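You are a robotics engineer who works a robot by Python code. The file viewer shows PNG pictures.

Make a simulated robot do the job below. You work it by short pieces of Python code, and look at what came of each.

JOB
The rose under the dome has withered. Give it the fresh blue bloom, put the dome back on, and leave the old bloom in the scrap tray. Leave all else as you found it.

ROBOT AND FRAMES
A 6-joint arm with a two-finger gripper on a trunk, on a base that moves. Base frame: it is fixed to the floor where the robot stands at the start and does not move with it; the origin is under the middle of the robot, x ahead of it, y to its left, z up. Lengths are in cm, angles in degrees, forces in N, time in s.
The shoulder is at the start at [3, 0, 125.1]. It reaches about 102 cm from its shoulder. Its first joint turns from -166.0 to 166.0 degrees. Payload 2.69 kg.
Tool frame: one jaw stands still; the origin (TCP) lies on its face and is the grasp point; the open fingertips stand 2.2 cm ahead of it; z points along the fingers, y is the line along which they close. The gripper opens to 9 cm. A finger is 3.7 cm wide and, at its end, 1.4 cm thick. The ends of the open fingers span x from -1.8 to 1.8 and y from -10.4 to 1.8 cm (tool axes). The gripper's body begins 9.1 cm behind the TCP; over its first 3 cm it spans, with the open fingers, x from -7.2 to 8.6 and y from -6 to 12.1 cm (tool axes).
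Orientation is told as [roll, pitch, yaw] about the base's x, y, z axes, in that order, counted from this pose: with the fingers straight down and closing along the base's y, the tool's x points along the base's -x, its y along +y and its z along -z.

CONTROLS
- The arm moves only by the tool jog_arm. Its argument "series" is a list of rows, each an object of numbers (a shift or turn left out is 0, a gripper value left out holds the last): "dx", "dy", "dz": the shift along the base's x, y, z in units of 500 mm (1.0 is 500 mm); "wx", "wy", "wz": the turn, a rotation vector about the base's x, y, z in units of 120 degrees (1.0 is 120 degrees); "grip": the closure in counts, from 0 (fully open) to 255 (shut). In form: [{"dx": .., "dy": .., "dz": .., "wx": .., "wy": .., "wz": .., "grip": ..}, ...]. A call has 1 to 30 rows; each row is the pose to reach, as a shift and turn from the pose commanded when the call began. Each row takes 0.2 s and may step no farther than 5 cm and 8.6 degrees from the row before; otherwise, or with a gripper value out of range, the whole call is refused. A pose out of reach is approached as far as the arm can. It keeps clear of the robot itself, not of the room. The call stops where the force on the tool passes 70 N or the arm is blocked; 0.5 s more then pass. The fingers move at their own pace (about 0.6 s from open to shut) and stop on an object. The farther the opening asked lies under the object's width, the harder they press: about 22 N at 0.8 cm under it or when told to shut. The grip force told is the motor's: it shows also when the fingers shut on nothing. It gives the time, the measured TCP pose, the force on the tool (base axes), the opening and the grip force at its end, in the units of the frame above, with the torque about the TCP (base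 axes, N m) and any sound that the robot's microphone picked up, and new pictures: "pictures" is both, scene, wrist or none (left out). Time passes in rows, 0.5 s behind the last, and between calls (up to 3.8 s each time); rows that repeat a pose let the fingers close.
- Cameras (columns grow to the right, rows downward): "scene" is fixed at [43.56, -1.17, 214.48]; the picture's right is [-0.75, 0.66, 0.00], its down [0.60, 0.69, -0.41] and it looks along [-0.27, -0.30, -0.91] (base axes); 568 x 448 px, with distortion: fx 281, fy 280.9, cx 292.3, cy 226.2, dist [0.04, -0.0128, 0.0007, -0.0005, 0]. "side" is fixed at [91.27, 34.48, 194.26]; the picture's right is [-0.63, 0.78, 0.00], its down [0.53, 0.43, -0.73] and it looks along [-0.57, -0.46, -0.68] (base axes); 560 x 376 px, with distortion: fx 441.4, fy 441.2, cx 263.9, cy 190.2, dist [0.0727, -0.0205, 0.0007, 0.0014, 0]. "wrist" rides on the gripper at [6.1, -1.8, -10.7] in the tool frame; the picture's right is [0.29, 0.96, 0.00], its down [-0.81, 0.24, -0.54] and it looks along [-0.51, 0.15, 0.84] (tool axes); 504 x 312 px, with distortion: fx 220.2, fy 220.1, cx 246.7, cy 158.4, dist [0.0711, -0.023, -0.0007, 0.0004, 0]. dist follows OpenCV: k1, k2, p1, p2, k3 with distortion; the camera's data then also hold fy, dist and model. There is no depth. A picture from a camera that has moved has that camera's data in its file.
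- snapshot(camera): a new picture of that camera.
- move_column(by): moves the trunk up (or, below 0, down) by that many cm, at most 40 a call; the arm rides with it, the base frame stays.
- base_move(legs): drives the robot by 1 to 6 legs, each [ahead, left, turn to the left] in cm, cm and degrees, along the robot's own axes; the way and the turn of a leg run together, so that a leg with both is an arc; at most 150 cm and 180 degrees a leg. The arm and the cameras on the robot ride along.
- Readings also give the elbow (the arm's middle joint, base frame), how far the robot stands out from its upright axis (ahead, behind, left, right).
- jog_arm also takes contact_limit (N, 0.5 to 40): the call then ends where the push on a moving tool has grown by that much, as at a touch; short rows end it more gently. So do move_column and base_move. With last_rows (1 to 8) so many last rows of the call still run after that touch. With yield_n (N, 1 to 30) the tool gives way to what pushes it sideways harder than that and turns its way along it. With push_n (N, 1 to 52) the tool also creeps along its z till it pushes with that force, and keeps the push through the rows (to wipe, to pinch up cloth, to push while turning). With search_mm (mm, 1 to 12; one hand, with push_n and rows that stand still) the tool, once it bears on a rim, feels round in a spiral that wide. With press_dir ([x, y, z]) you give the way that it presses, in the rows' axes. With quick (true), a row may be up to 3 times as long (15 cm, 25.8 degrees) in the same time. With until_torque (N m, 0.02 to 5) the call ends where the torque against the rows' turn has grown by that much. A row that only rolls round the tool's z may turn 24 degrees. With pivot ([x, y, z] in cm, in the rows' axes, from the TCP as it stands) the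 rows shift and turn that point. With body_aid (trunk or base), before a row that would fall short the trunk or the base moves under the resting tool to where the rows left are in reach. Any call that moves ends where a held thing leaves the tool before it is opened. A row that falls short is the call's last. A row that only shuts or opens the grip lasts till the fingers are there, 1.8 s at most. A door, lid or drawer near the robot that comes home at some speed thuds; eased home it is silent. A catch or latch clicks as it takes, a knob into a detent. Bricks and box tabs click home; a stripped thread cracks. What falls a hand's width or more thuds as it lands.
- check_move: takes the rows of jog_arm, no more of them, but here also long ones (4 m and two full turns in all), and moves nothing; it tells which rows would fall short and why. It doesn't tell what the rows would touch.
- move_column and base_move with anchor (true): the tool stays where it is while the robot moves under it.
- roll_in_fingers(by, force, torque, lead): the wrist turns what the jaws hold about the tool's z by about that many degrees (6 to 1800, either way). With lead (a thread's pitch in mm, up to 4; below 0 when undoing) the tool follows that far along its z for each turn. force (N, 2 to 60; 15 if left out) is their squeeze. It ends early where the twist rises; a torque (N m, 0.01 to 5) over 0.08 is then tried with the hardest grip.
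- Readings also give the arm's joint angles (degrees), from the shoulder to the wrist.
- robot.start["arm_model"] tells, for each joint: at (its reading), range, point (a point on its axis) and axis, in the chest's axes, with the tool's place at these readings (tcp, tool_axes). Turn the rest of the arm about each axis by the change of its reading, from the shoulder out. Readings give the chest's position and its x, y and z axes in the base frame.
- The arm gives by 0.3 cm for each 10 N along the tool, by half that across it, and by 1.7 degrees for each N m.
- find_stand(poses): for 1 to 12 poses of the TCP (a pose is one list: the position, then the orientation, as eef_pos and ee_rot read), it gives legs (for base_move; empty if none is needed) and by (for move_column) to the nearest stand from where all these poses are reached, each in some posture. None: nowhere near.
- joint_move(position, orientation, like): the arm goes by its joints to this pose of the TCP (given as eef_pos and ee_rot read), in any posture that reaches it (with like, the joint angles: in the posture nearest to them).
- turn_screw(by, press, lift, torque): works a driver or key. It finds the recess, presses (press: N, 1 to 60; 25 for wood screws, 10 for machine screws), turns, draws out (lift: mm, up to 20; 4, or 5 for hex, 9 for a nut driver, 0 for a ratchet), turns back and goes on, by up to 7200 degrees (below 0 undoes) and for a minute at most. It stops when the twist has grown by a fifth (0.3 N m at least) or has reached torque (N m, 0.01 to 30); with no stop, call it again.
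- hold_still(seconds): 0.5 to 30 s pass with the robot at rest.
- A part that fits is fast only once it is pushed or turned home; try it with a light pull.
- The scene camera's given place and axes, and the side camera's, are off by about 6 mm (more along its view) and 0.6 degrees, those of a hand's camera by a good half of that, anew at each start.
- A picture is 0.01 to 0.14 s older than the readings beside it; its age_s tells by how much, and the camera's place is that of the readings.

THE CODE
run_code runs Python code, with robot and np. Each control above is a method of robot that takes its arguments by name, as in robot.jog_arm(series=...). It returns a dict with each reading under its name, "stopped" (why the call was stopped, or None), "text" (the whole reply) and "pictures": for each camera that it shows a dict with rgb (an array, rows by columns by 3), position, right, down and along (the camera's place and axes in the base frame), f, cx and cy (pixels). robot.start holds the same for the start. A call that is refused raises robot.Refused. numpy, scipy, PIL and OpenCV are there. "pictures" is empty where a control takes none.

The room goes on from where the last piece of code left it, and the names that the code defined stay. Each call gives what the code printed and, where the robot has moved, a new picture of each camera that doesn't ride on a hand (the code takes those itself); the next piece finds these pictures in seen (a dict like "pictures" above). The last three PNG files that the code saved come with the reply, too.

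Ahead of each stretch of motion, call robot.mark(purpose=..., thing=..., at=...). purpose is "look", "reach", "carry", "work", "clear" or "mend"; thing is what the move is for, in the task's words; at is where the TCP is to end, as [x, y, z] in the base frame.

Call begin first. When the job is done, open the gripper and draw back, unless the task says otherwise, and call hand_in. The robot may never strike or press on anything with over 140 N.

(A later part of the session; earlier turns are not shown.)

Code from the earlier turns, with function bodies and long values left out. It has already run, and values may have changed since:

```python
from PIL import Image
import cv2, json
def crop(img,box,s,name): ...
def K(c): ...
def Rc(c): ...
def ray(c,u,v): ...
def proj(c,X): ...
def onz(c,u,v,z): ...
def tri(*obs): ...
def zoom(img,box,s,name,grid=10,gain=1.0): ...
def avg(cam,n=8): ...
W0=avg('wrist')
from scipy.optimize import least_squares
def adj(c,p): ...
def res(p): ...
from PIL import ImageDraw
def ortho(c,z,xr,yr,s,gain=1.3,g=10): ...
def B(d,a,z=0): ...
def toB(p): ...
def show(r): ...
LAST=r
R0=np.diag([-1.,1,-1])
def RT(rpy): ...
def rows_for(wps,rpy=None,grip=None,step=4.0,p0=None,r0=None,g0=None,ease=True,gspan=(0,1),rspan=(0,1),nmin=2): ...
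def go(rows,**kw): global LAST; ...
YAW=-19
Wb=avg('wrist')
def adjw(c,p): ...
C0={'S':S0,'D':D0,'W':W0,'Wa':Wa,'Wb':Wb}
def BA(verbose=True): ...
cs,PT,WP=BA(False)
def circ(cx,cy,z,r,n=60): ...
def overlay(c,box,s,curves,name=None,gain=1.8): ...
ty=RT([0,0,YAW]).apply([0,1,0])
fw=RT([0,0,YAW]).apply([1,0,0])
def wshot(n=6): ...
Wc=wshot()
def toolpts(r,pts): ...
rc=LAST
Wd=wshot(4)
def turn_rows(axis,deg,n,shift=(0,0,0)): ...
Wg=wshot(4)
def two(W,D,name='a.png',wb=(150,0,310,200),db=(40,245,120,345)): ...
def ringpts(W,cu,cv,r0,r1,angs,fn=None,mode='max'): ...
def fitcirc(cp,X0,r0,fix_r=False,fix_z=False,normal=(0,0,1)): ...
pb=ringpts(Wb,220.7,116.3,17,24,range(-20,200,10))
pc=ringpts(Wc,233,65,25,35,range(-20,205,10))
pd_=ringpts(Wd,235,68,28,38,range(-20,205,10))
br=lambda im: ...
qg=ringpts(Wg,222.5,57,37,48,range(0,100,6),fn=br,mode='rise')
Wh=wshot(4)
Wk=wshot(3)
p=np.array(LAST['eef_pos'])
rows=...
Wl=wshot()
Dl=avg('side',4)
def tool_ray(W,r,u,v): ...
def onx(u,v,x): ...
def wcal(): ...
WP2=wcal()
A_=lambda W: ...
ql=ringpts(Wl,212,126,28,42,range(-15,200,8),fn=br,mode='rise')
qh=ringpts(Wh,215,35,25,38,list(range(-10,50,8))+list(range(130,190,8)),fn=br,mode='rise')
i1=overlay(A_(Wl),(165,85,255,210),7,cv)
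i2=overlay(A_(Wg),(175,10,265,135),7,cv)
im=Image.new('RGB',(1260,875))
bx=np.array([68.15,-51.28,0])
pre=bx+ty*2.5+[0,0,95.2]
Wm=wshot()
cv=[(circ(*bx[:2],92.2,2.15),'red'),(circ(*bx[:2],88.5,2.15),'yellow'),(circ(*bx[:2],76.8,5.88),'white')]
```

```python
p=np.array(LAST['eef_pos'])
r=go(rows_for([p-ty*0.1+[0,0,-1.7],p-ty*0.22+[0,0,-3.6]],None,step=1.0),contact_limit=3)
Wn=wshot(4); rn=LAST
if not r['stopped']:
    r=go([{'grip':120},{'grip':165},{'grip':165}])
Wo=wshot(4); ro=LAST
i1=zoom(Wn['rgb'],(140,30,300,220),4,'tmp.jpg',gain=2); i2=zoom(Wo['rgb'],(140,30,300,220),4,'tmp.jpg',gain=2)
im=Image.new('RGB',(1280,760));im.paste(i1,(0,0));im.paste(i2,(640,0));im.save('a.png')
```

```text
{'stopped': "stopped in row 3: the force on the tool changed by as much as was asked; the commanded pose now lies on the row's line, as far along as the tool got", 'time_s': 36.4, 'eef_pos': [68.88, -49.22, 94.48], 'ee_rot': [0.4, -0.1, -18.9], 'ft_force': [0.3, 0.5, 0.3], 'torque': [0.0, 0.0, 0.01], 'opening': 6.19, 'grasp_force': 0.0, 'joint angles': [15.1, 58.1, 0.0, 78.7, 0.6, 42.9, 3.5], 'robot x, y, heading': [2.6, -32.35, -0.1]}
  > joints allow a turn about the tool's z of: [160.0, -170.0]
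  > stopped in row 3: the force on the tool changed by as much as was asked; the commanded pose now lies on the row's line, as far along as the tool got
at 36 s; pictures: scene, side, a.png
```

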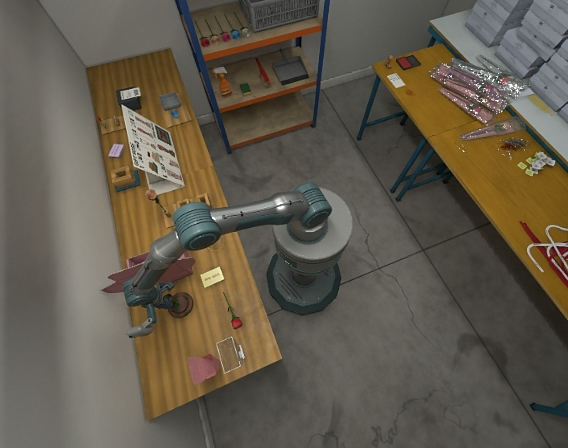

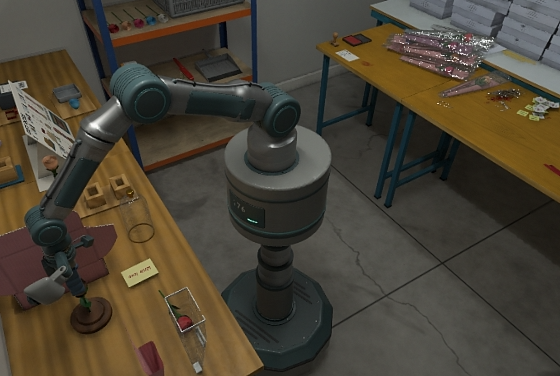

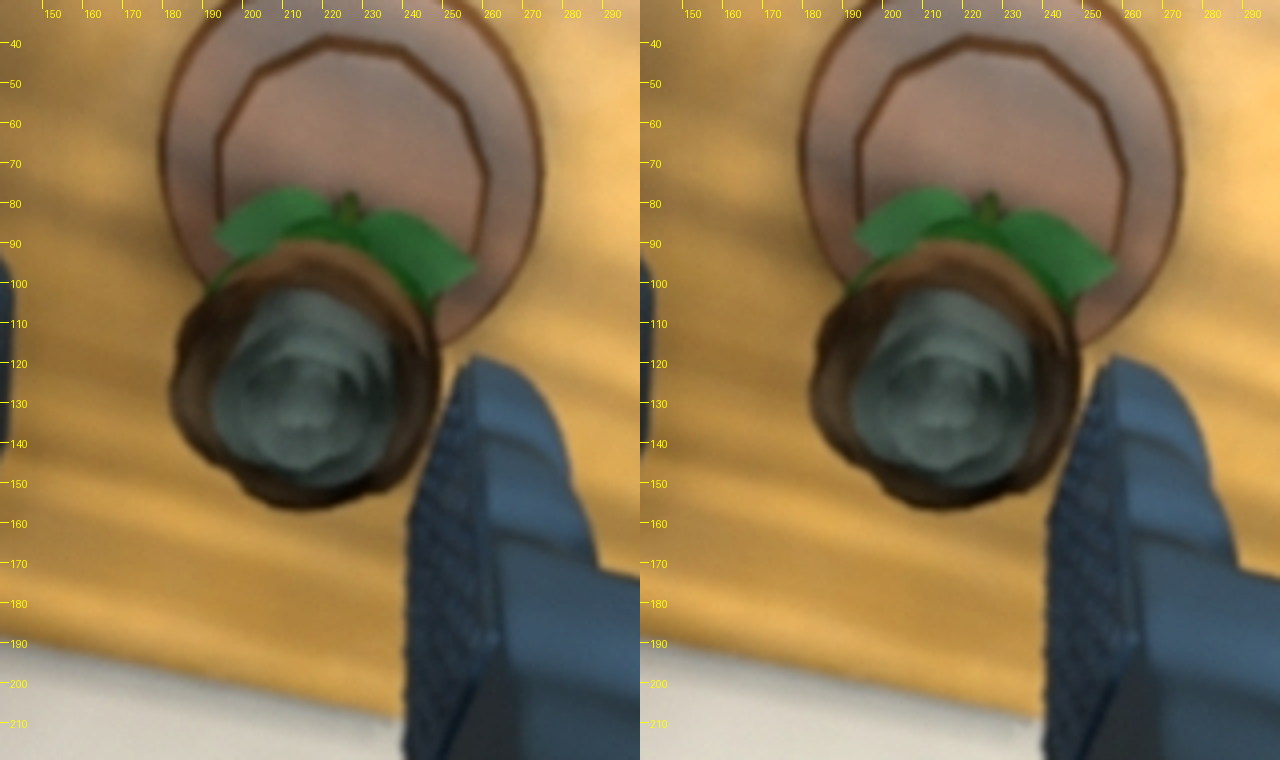

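```python
p=np.array(LAST['eef_pos'])
r=go(rows_for([p+ty*0.35+[0,0,0.0],p+ty*0.37+[0,0,-1.0],p+ty*0.37+[0,0,-2.85]],None,step=0.7),contact_limit=3)
Wn=wshot(4); rn=LAST
if not r['stopped']:
    r=go([{'grip':120},{'grip':165},{'grip':165}])
Wo=wshot(4); ro=LAST
i1=zoom(Wn['rgb'],(140,30,300,220),4,'tmp.jpg',gain=2); i2=zoom(Wo['rgb'],(140,30,300,220),4,'tmp.jpg',gain=2)
im=Image.new('RGB',(1280,760));im.paste(i1,(0,0));im.paste(i2,(640,0));im.save('a.png')
```

```text
{'stopped': None, 'time_s': 38.4, 'eef_pos': [68.84, -48.87, 91.58], 'ee_rot': [0.4, -0.1, -18.9], 'ft_force': [0.2, 0.5, 0.1], 'torque': [0.02, -0.01, -0.02], 'opening': 6.19, 'grasp_force': 0.0, 'joint angles': [14.7, 61.0, 0.0, 77.8, 0.6, 41.0, 3.8], 'robot x, y, heading': [2.6, -32.35, -0.1]}
  > joints allow a turn about the tool's z of: [160.0, -170.0]
{'stopped': None, 'time_s': 44.2, 'eef_pos': [68.84, -48.9, 91.63], 'ee_rot': [0.6, 0.1, -18.9], 'ft_force': [0.0, -0.9, 1.2], 'torque': [0.09, -0.04, 0.02], 'opening': 4.24, 'grasp_force': 21.5, 'joint angles': [14.8, 61.0, 0.0, 77.6, 0.8, 41.2, 3.6], 'robot x, y, heading': [2.6, -32.35, -0.1]}
  > mean force: [-0.08, -2.04, 1.31]
  > joints allow a turn about the tool's z of: [160.0, -170.0]
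at 46 s; pictures: scene, side, a.png
```

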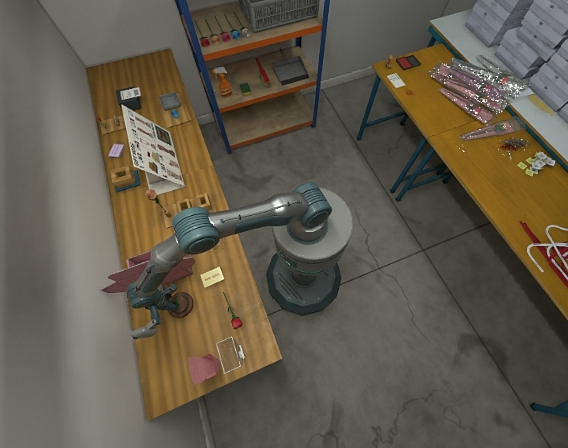

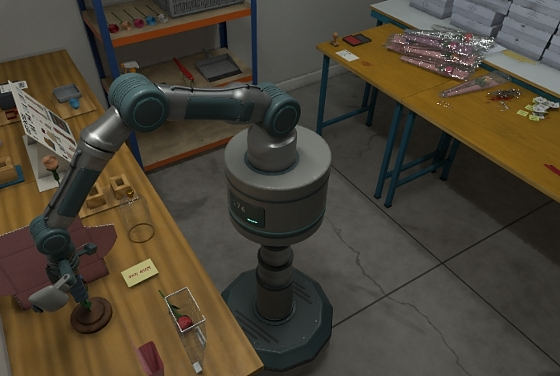

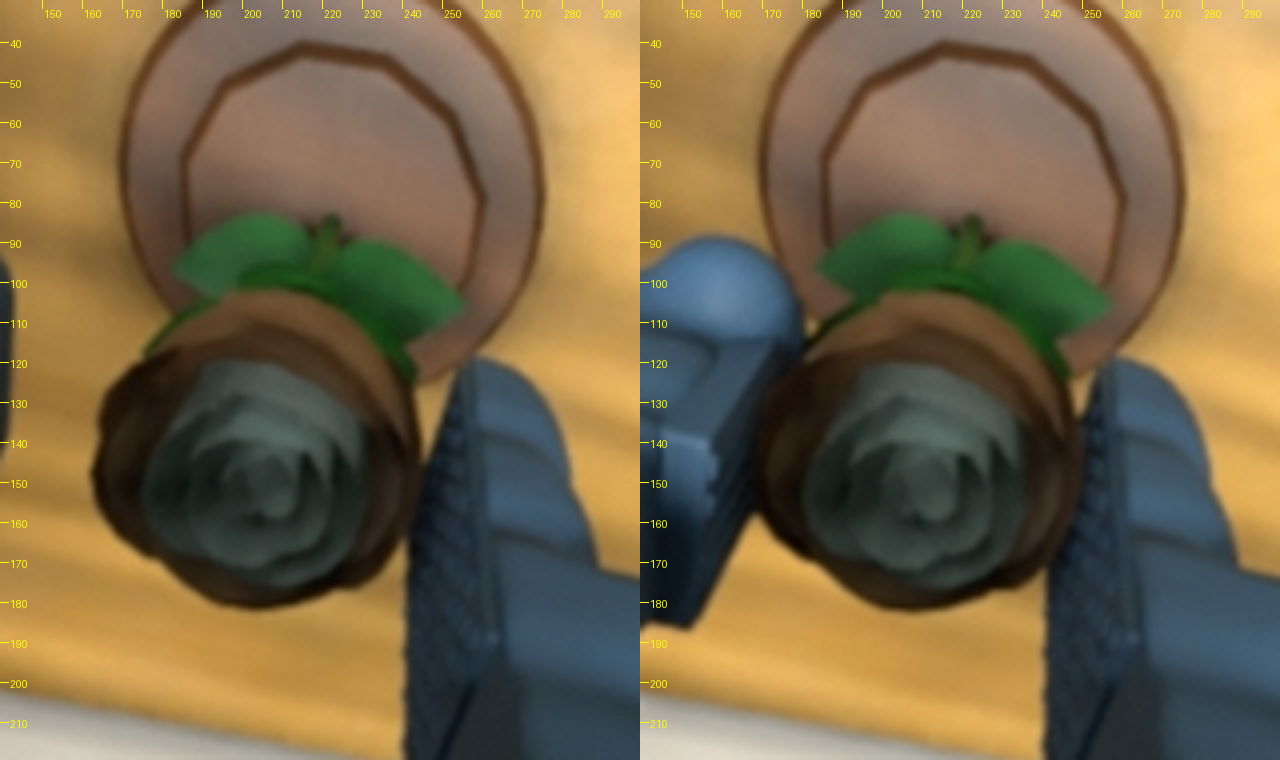

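```python
robot.mark(purpose='work',thing='old bloom',at=[68.8,-49.1,94.0])
def rel(ds,**kw): return [dict(dx=float(d[0]/50),dy=float(d[1]/50),dz=float(d[2]/50),**kw) for d in ds]
up=np.array([0,0,1.])
r=go(rel([-ty*0.2+up*0.1]+[-ty*0.25+up*z for z in (0.3,0.5,0.75,1.0,1.3)]),contact_limit=20)
Wp=wshot(4); Dp=avg('side',4); rp=LAST
two(Wp,Dp,wb=(140,10,300,210))
```

```text
{'stopped': None, 'time_s': 47.4, 'eef_pos': [68.89, -49.05, 92.95], 'ee_rot': [0.2, -0.1, -19.0], 'ft_force': [0.5, 0.3, -6.3], 'torque': [0.09, -0.05, 0.03], 'opening': 4.03, 'grasp_force': 18.1, 'joint angles': [14.9, 59.5, 0.0, 78.5, 0.4, 41.6, 3.8], 'robot x, y, heading': [2.6, -32.35, -0.1]}
  > joints allow a turn about the tool's z of: [160.0, -170.0]
  > heard: pop
at 47 s; pictures: scene, side, a.png
```

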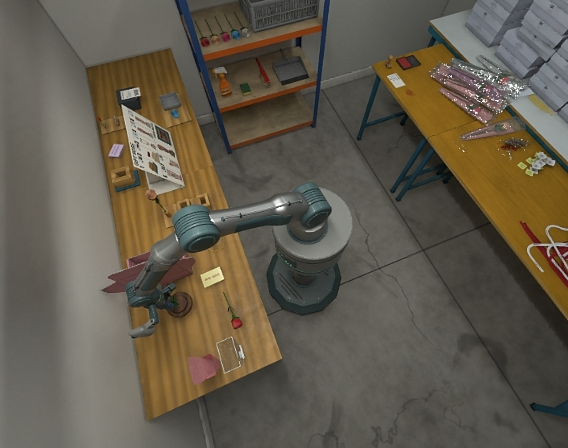

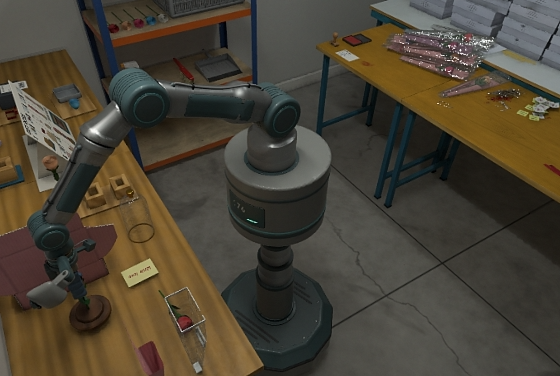

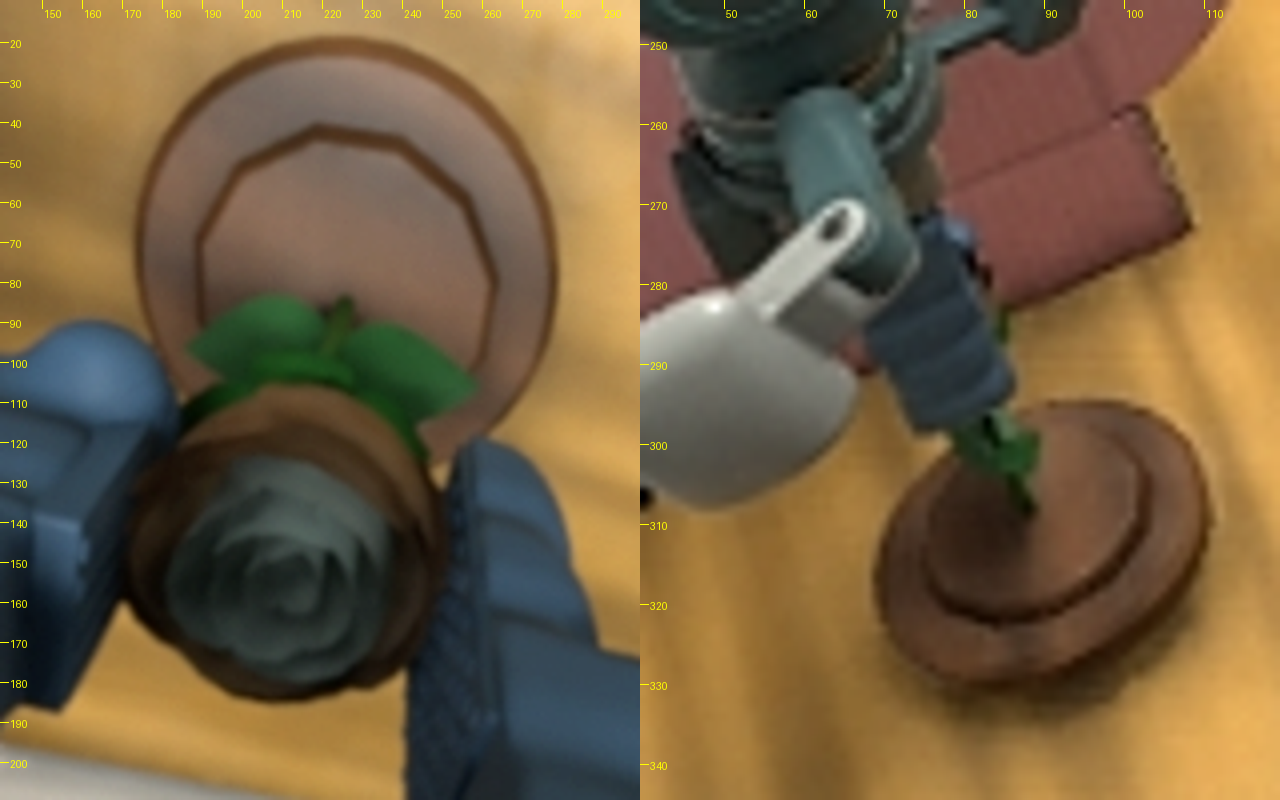

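```python
Wq=wshot(8); Dq=avg('side',6)
ims=[zoom(W['rgb'],(160,70,265,190),6,'tmp.jpg',gain=2.6) for W in (Wo,Wq)]
im=Image.new('RGB',(1260,720));[im.paste(i,(630*k,0)) for k,i in enumerate(ims)];im.save('a.png')
ims=[zoom(D['rgb'],(60,270,120,340),10,'tmp.jpg',gain=2.2) for D in (Dl,Dq)]
im=Image.new('RGB',(1200,700));[im.paste(i,(600*k,0)) for k,i in enumerate(ims)];im.save('b.png')
i1=zoom(W0['rgb'],(135,270,185,312),12,'tmp.jpg',gain=2.2); i2=zoom(Wb['rgb'],(325,0,390,45),10,'tmp.jpg',gain=1.8)
im=Image.new('RGB',(1250,510));im.paste(i1,(0,0));im.paste(i2,(600,0));im.save('c.png')
for W,cu,cv_ in ((Wn,222.5,73),(Wo,222.5,73),(Wp,226,74),(Wq,226,74)):
    q=ringpts(W,cu,cv_,46,60,range(-25,205,8),fn=br,mode='rise'); print(fitcirc([(A_(W),q)],[68.2,-51,77],5.88,fix_r=True))
print(onx(160,89,1.85),onx(160,89,1.0),onx(160,89,0), onx(257.5,118.5,1.85))
```

```text
(array([ 68.036, -51.356,  77.207,   5.88 ]), np.float64(0.14))
(array([ 68.073, -51.403,  77.104,   5.88 ]), np.float64(0.15))
(array([ 68.113, -51.243,  78.483,   5.88 ]), np.float64(0.1))
(array([ 68.117, -51.247,  78.481,   5.88 ]), np.float64(0.1))
[ 1.85 -5.69  1.63] [ 1.   -6.33  3.94] [ 0.   -7.09  6.66] [1.85 0.05 1.43]
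at 47 s; pictures: a.png, b.png, c.png
```

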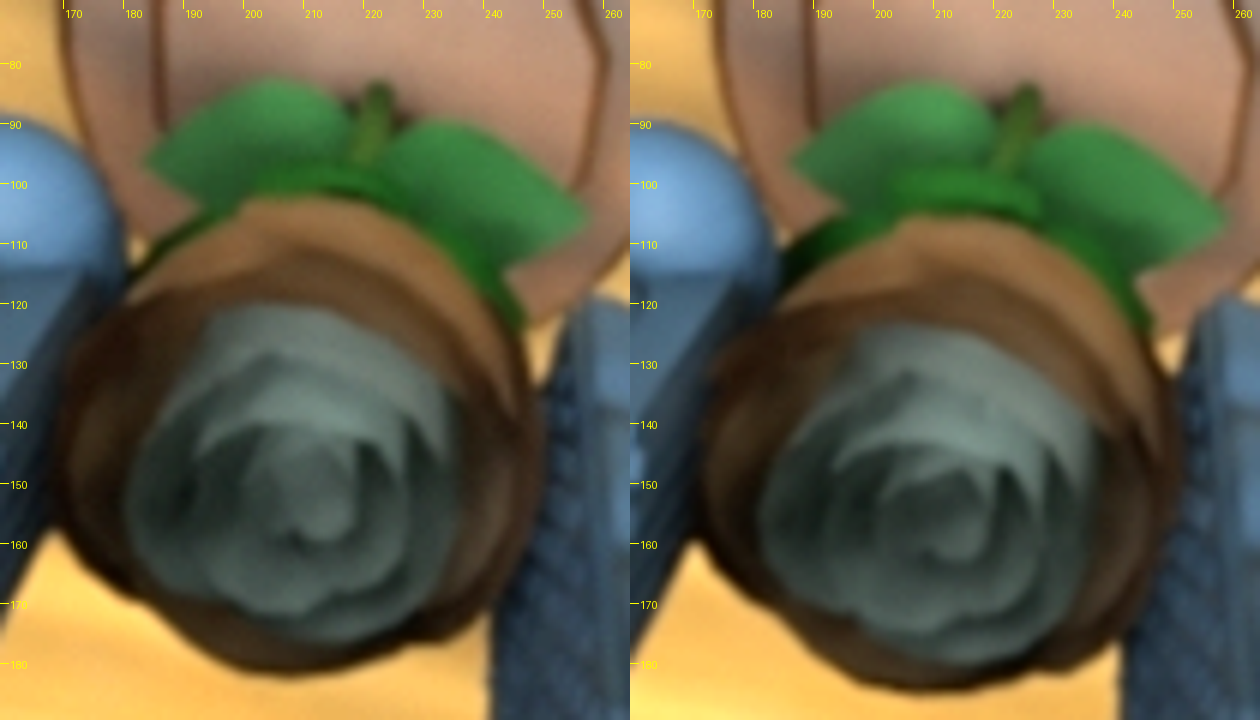

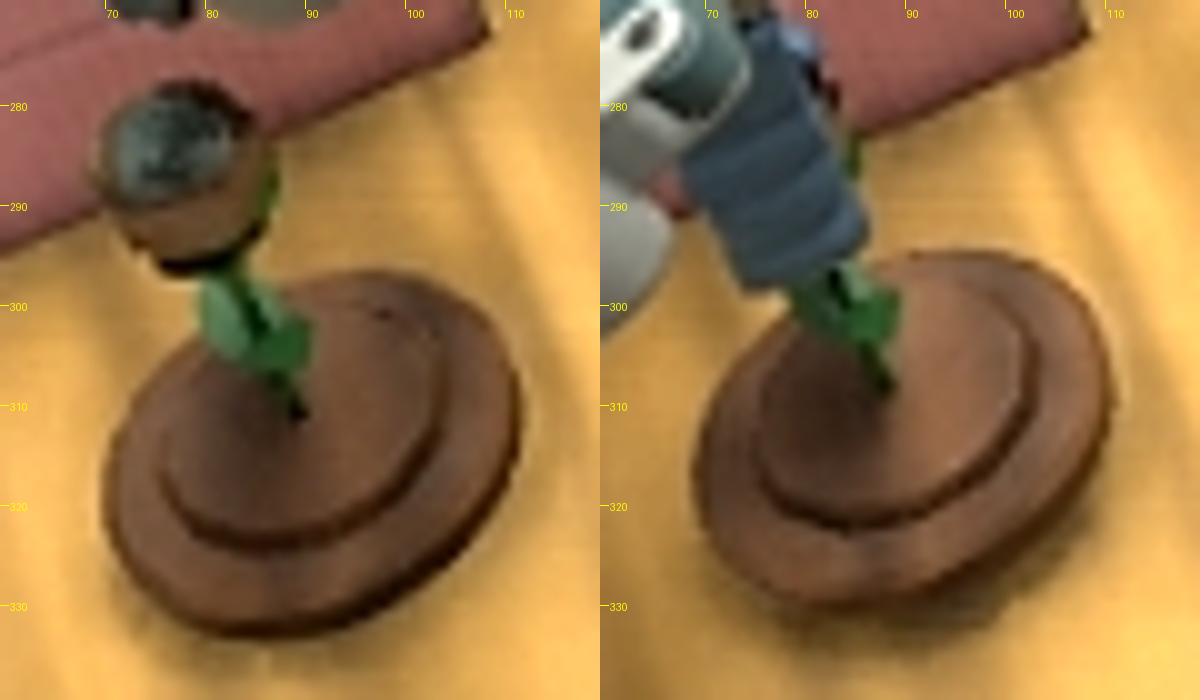

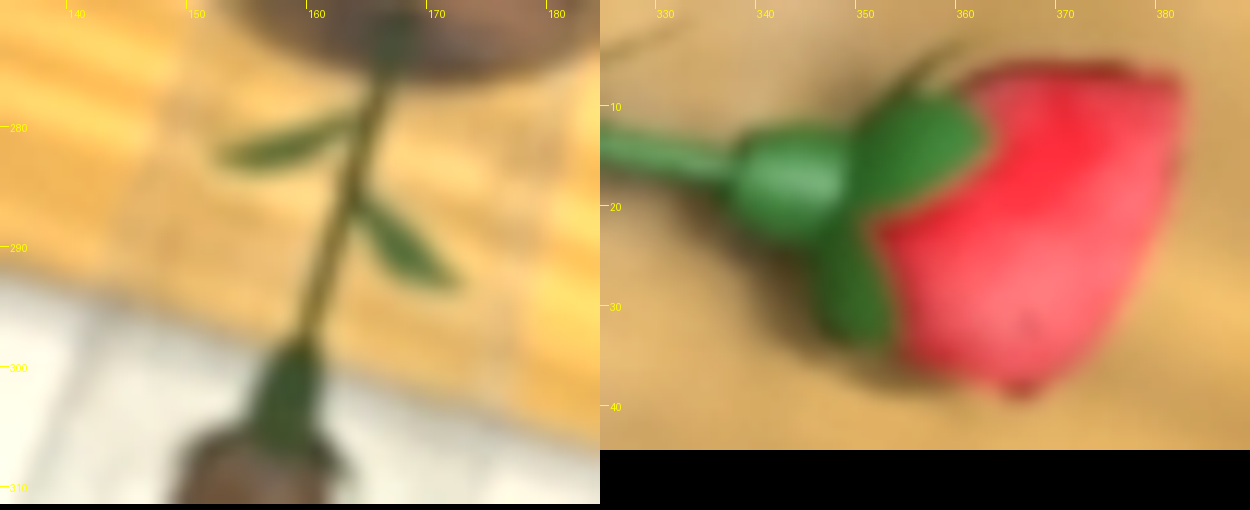

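```python
print('sepal R',tri((A_(Wl),218,170.5),(A_(Wn),243.5,125)),'L',tri((A_(Wl),182.5,167.5),(A_(Wn),175.5,118)),'F',tri((A_(Wl),195,158.5),(A_(Wn),198,99)))
robot.mark(purpose='mend',thing='old bloom',at=[68.9,-49.05,92.5])
r=go(rel([-up*z for z in (0.3,0.6,0.85,1.05,1.2,1.32)]))
Wr=wshot(4); Dr=avg('side',4); rr_=LAST
two(Wr,Dr,wb=(140,10,300,210))
q=ringpts(Wr,226,74,46,60,range(-25,205,8),fn=br,mode='rise'); print(fitcirc([(A_(Wr),q)],[68.2,-51,77],5.88,fix_r=True))
```

```text
sepal R (array([ 67.81, -49.12,  89.6 ]), [array([0.2, 0.1]), array([-0.4, -0.2])]) L (array([ 67.15, -53.28,  89.65]), [array([-0.5,  0.1]), array([ 0.8, -0. ])]) F (array([ 66.09, -51.72,  89.42]), [array([-0.7, -0. ]), array([1.2, 0.2])])
{'stopped': None, 'time_s': 48.7, 'eef_pos': [69.01, -49.12, 91.85], 'ee_rot': [0.1, -0.1, -19.0], 'ft_force': [0.2, 1.5, -2.0], 'torque': [0.04, -0.02, -0.02], 'opening': 4.03, 'grasp_force': 18.6, 'joint angles': [14.9, 60.7, 0.0, 78.1, 0.3, 40.8, 3.9], 'robot x, y, heading': [2.6, -32.35, -0.1]}
  > joints allow a turn about the tool's z of: [160.0, -170.0]
(array([ 68.235, -51.223,  77.185,   5.88 ]), np.float64(0.12))
at 49 s; pictures: scene, side, a.png
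```

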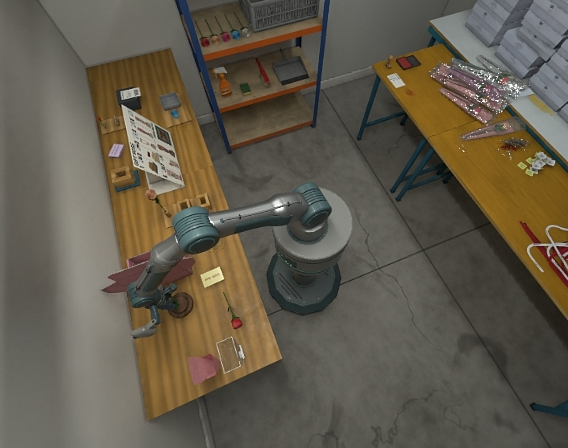

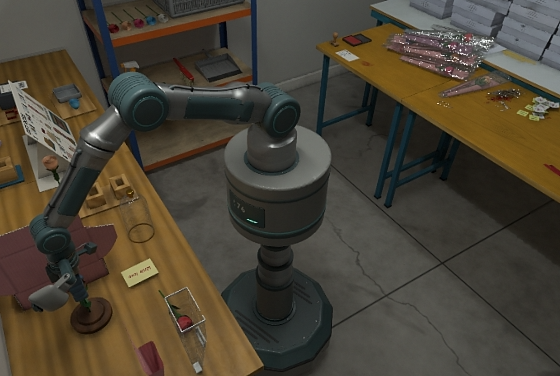

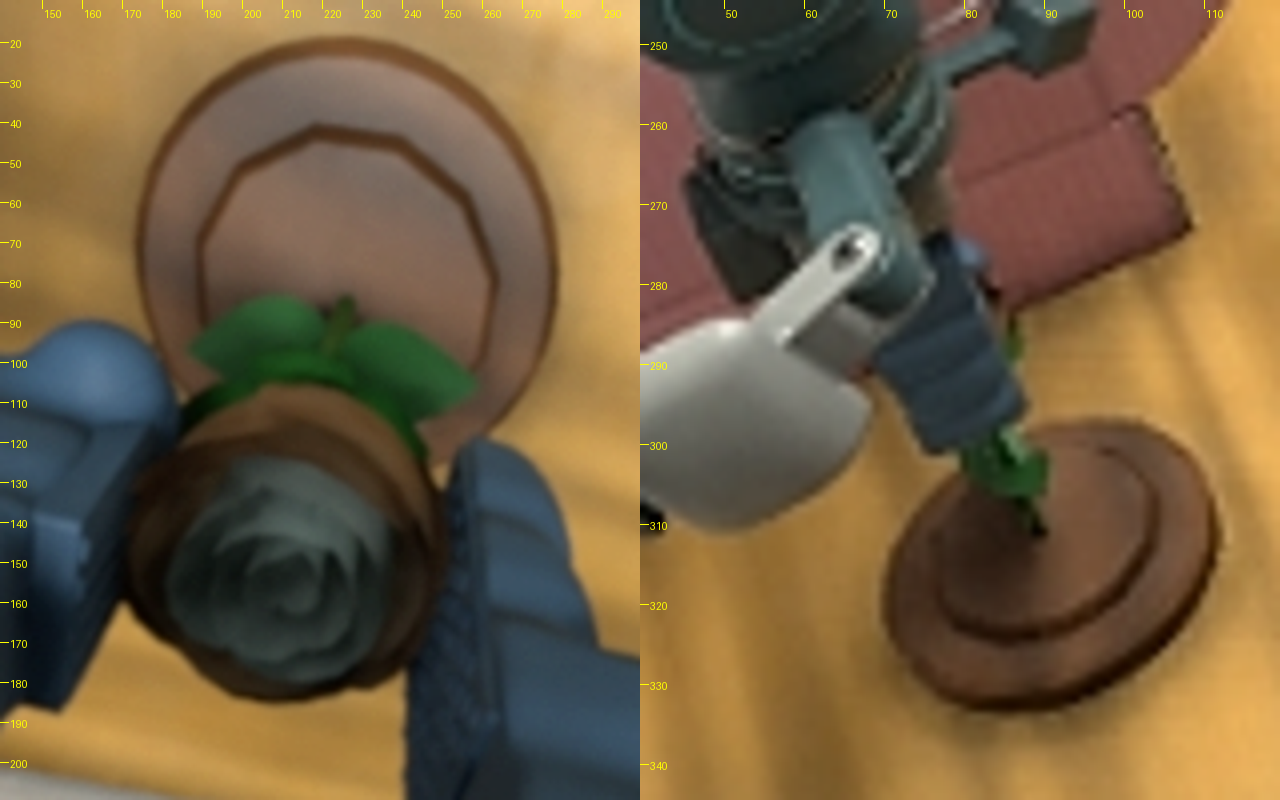

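```python
r=go(rel([-up*0.08],grip=130)+rel([-up*0.08+ty*0.1,ty*0.25,ty*0.25+up*0.45,ty*0.22+up*0.8+fw*0.05],grip=112))
Ws=wshot(4); rs=LAST
ims=[zoom(W['rgb'],(160,70,265,190),6,'tmp.jpg',gain=2.6) for W in (Wn,Ws)]
im=Image.new('RGB',(1260,720));[im.paste(i,(630*k,0)) for k,i in enumerate(ims)];im.save('a.png')
q=ringpts(Ws,224,72,44,60,range(-25,205,8),fn=br,mode='rise'); print(fitcirc([(A_(Ws),q)],[68.2,-51,77],5.88,fix_r=True))
```

```text
{'stopped': None, 'time_s': 50.4, 'eef_pos': [69.11, -49.01, 92.49], 'ee_rot': [0.1, 0.0, -19.0], 'ft_force': [0.2, 0.0, -0.3], 'torque': [0.02, -0.02, 0.04], 'opening': 5.04, 'grasp_force': 0.1, 'joint angles': [14.7, 60.2, 0.0, 77.9, 0.4, 41.6, 4.0], 'robot x, y, heading': [2.6, -32.35, -0.1]}
  > joints allow a turn about the tool's z of: [160.0, -170.0]
(array([ 68.101, -51.086,  77.204,   5.88 ]), np.float64(0.11))
at 52 s; pictures: scene, side, a.png
```

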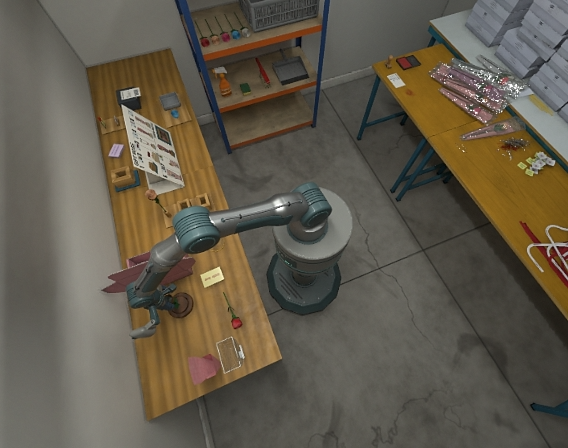

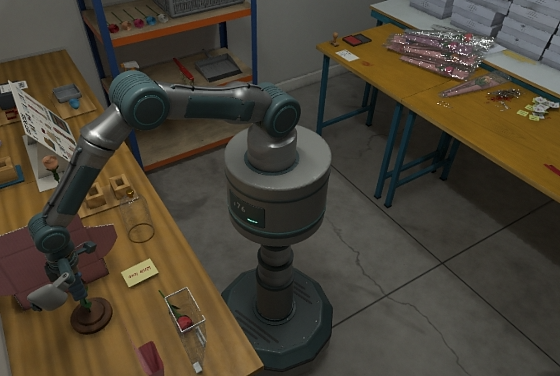

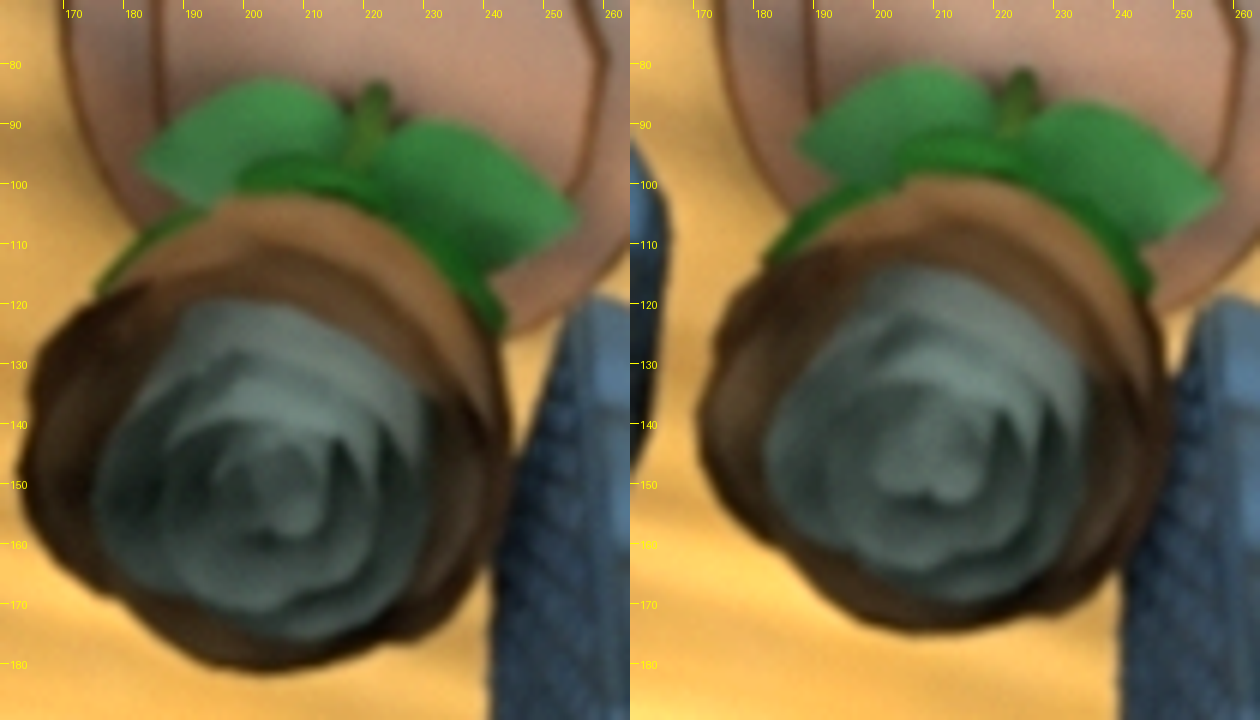

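```python
robot.mark(purpose='work',thing='old bloom',at=[69.1,-49.0,95.0])
r=go([{'grip':152},{'grip':152}])
Wt=wshot(3)
r=go(rel([up*z for z in (0.15,0.35,0.6,0.85)]))
Wu=wshot(4); Du=avg('side',4); ru=LAST
ims=[zoom(W['rgb'],(160,70,265,190),6,'tmp.jpg',gain=2.6) for W in (Wt,Wu)]
im=Image.new('RGB',(1260,720));[im.paste(i,(630*k,0)) for k,i in enumerate(ims)];im.save('a.png')
q=ringpts(Wu,224,72,42,60,range(-25,205,8),fn=br,mode='rise'); print(fitcirc([(A_(Wu),q)],[68.2,-51,77],5.88,fix_r=True))
```

```text
{'stopped': None, 'time_s': 53.0, 'eef_pos': [69.09, -48.94, 92.36], 'ee_rot': [0.3, 0.0, -18.9], 'ft_force': [0.9, -1.8, -0.2], 'torque': [-0.03, -0.05, 0.01], 'opening': 4.12, 'grasp_force': 12.8, 'joint angles': [14.8, 60.3, 0.0, 77.9, 0.4, 41.5, 3.9], 'robot x, y, heading': [2.6, -32.35, -0.1]}
  > mean force: [0.51, -0.86, -0.13]
  > joints allow a turn about the tool's z of: [160.0, -170.0]
{'stopped': None, 'time_s': 54.1, 'eef_pos': [68.98, -48.84, 93.06], 'ee_rot': [0.5, 0.2, -18.9], 'ft_force': [-0.4, -0.2, -5.9], 'torque': [0.15, -0.03, 0.01], 'opening': 4.12, 'grasp_force': 13.2, 'joint angles': [14.8, 59.5, 0.0, 78.1, 0.8, 42.2, 3.6], 'robot x, y, heading': [2.6, -32.35, -0.1]}
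  > joints allow a turn about the tool's z of: [160.0, -170.0]
(array([ 68.494, -51.187,  77.725,   5.88 ]), np.float64(0.13))
at 54 s; pictures: scene, side, a.png
```

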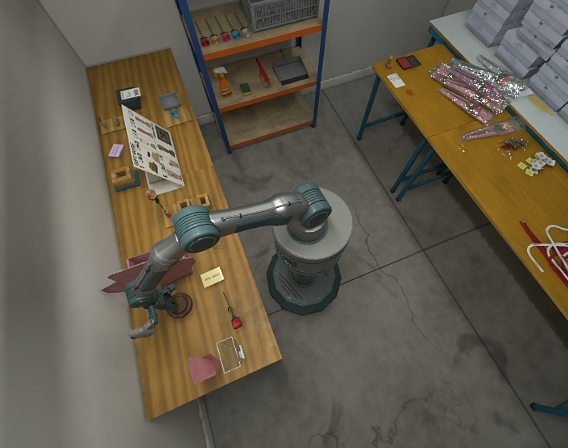

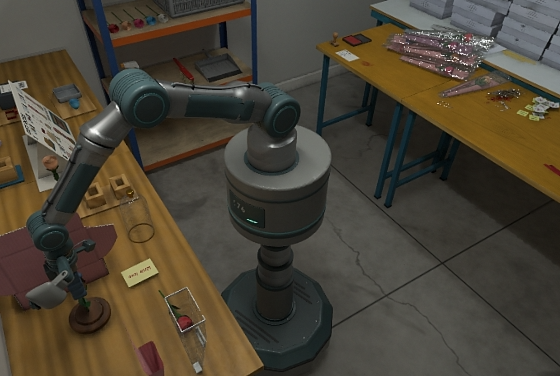

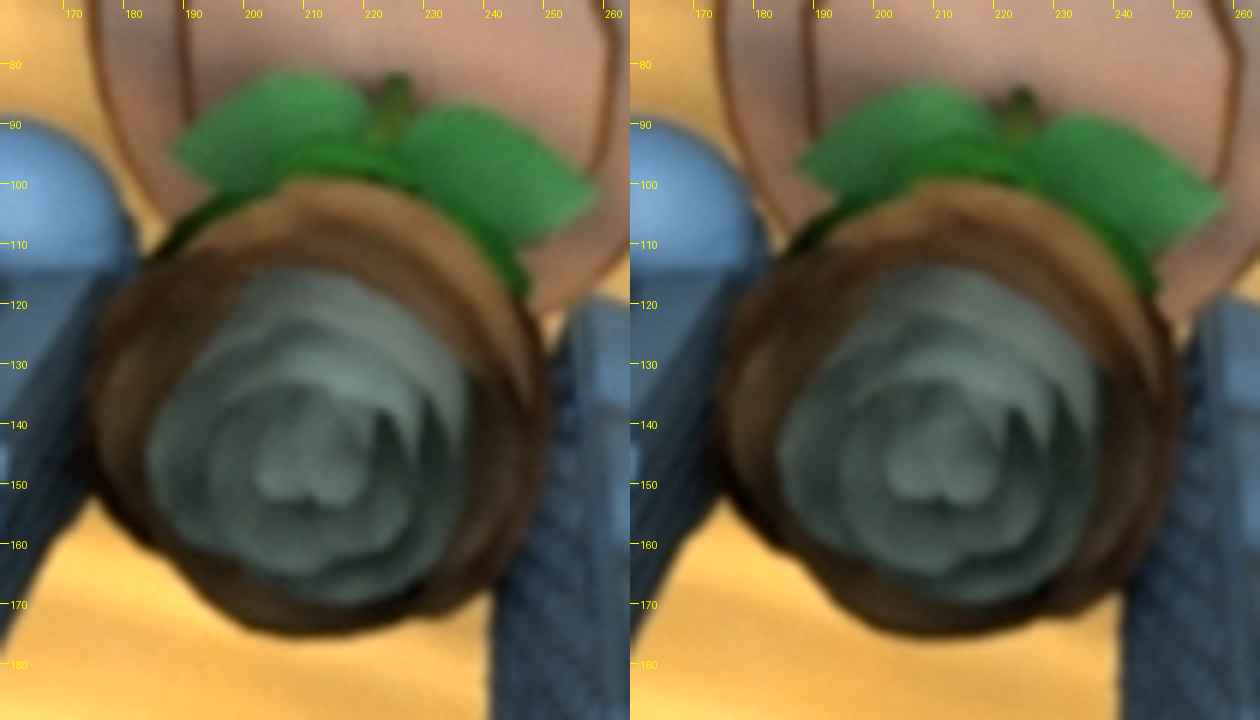

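```python
for W,uv,r_,dz in ((Wn,(203,146.5),rn,91.9),(Wt,(212,140),ru,91.9),(Wu,(212,140),ru,92.5)): print(onz(A_(W),*uv,dz))
robot.mark(purpose='work',thing='old bloom',at=[69.0,-49.0,92.5])
r=go(rel([-up*z for z in (0.3,0.55,0.72,0.78)]))
Wv=wshot(3)
piv=(-2.1*ty+0.15*fw)
r=go(turn_rows(up,18,5)+turn_rows(up,18,1),pivot=[float(x) for x in piv])
Ww=wshot(4); rw=LAST
ims=[zoom(W['rgb'],(150,10,290,190),4,'tmp.jpg',gain=2.3) for W in (Wv,Ww)]
im=Image.new('RGB',(1120,720));[im.paste(i,(560*k,0)) for k,i in enumerate(ims)];im.save('a.png')
```

```text
[ 68.01919308 -51.40322605  91.9       ]
[ 68.03513191 -51.08802956  91.9       ]
[ 68.12153951 -51.01736076  92.5       ]
{'stopped': None, 'time_s': 55.0, 'eef_pos': [69.14, -48.97, 92.71], 'ee_rot': [0.3, -0.2, -18.8], 'ft_force': [2.1, -1.0, -1.3], 'torque': [-0.02, -0.05, 0.05], 'opening': 4.12, 'grasp_force': 12.8, 'joint angles': [14.8, 60.1, 0.0, 77.9, 0.5, 41.6, 3.8], 'robot x, y, heading': [2.6, -32.35, -0.1]}
  > joints allow a turn about the tool's z of: [160.0, -170.0]
{'stopped': None, 'time_s': 56.3, 'eef_pos': [68.36, -48.86, 92.46], 'ee_rot': [0.4, 0.1, -1.1], 'ft_force': [-0.1, -1.4, -0.9], 'torque': [-0.03, -0.04, -0.03], 'opening': 4.07, 'grasp_force': 13.2, 'joint angles': [14.8, 59.6, 0.0, 79.3, 0.3, 41.1, -13.9], 'robot x, y, heading': [2.6, -32.35, -0.1]}
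  > joints allow a turn about the tool's z of: [180.0, -150.0]
at 56 s; pictures: scene, side, a.png
```

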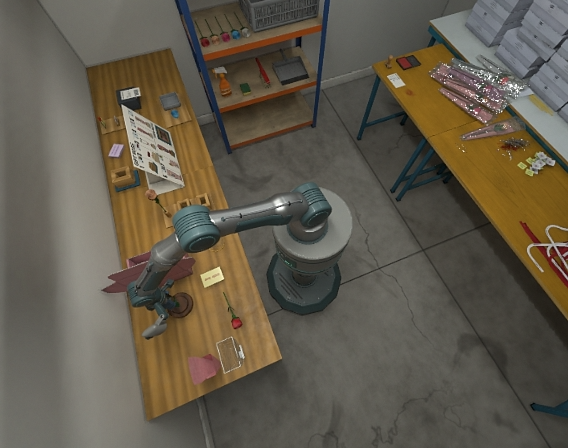

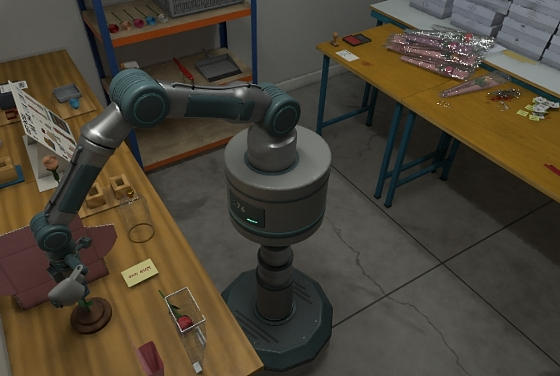

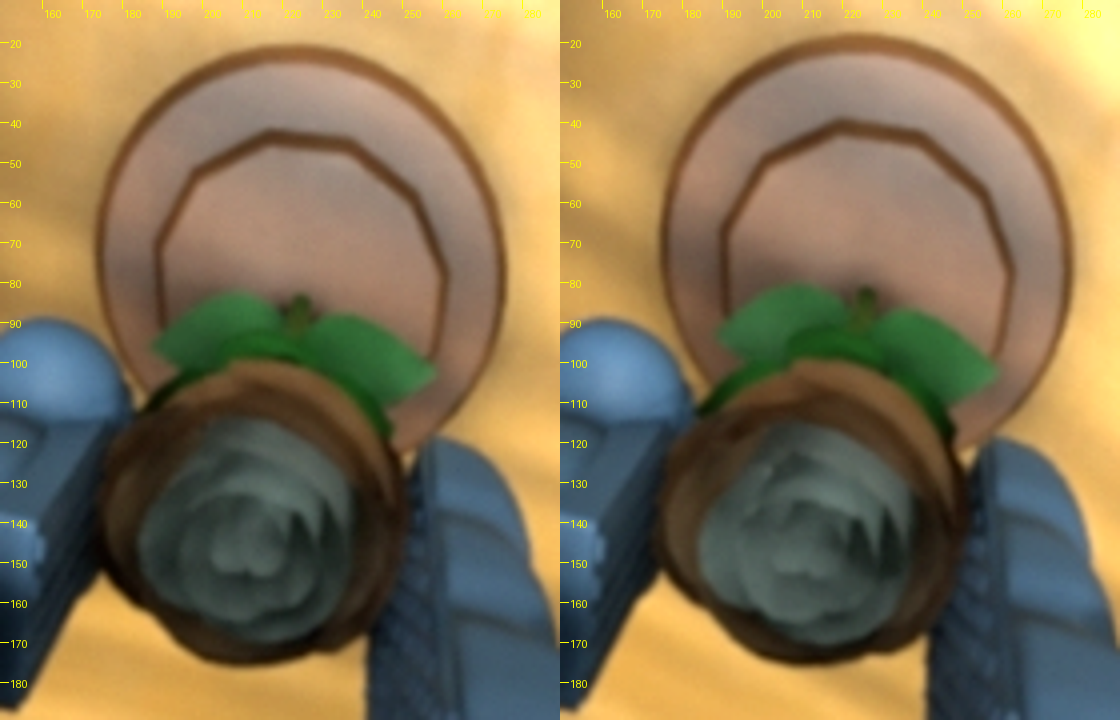

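```python
def rect(W,z,cx,cy,half=3.2,s=80,yaw=0,gain=2.6):
    t=np.arange(-half,half,1/s); U,V=np.meshgrid(t,t)
    a=RT([0,0,yaw]).apply([0,1,0]); b=RT([0,0,yaw]).apply([1,0,0])
    Pp=np.array([cx,cy,z])+U.ravel()[:,None]*a+V.ravel()[:,None]*b
    uv=proj(A_(W),Pp).reshape(U.shape+(2,)).astype(np.float32)
    return np.clip(cv2.remap(W['rgb'],uv[...,0],uv[...,1],cv2.INTER_CUBIC)*float(gain),0,255).astype(np.uint8)
def sheet(ims,n,name):
    h,w_=ims[0].shape[:2]; m=(len(ims)+n-1)//n
    im=Image.new('RGB',(w_*n,h*m))
    for k,i in enumerate(ims):
        i=Image.fromarray(i); d=ImageDraw.Draw(i); d.line([w_/2,0,w_/2,h],fill='cyan'); d.line([0,h/2,w_,h/2],fill='cyan'); im.paste(i,(w_*(k%n),h*(k//n)))
    im.save(name)
L=[(Wn,91.9,68.03,-51.38,-19),(Wr,92.0,68.3,-51.25,-19),(Ws,91.9,68.05,-51.1,-19),(Wu,92.55,68.1,-51.02,-19),(Wv,92.2,68.2,-51.1,-19),(Ww,91.95,68.15,-51.15,-1.2)]
sheet([rect(W,z,x,y,2.7,80,yw) for W,z,x,y,yw in L],3,'a.png')
sheet([rect(W,z-13.3,x,y,6.75,32,yw,1.6) for W,z,x,y,yw in L],3,'b.png')
Dw=avg('side',6); Sw=avg('scene',6)
i1=zoom(Dw['rgb'],(55,265,120,340),10,'tmp.jpg',gain=2.2); i2=zoom(Sw['rgb'],(140,270,200,330),10,'tmp.jpg',gain=2)
im=Image.new('RGB',(1250,750));im.paste(i1,(0,0));im.paste(i2,(650,0));im.save('c.png')
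```

```text
at 56 s; pictures: a.png, b.png, c.png
```

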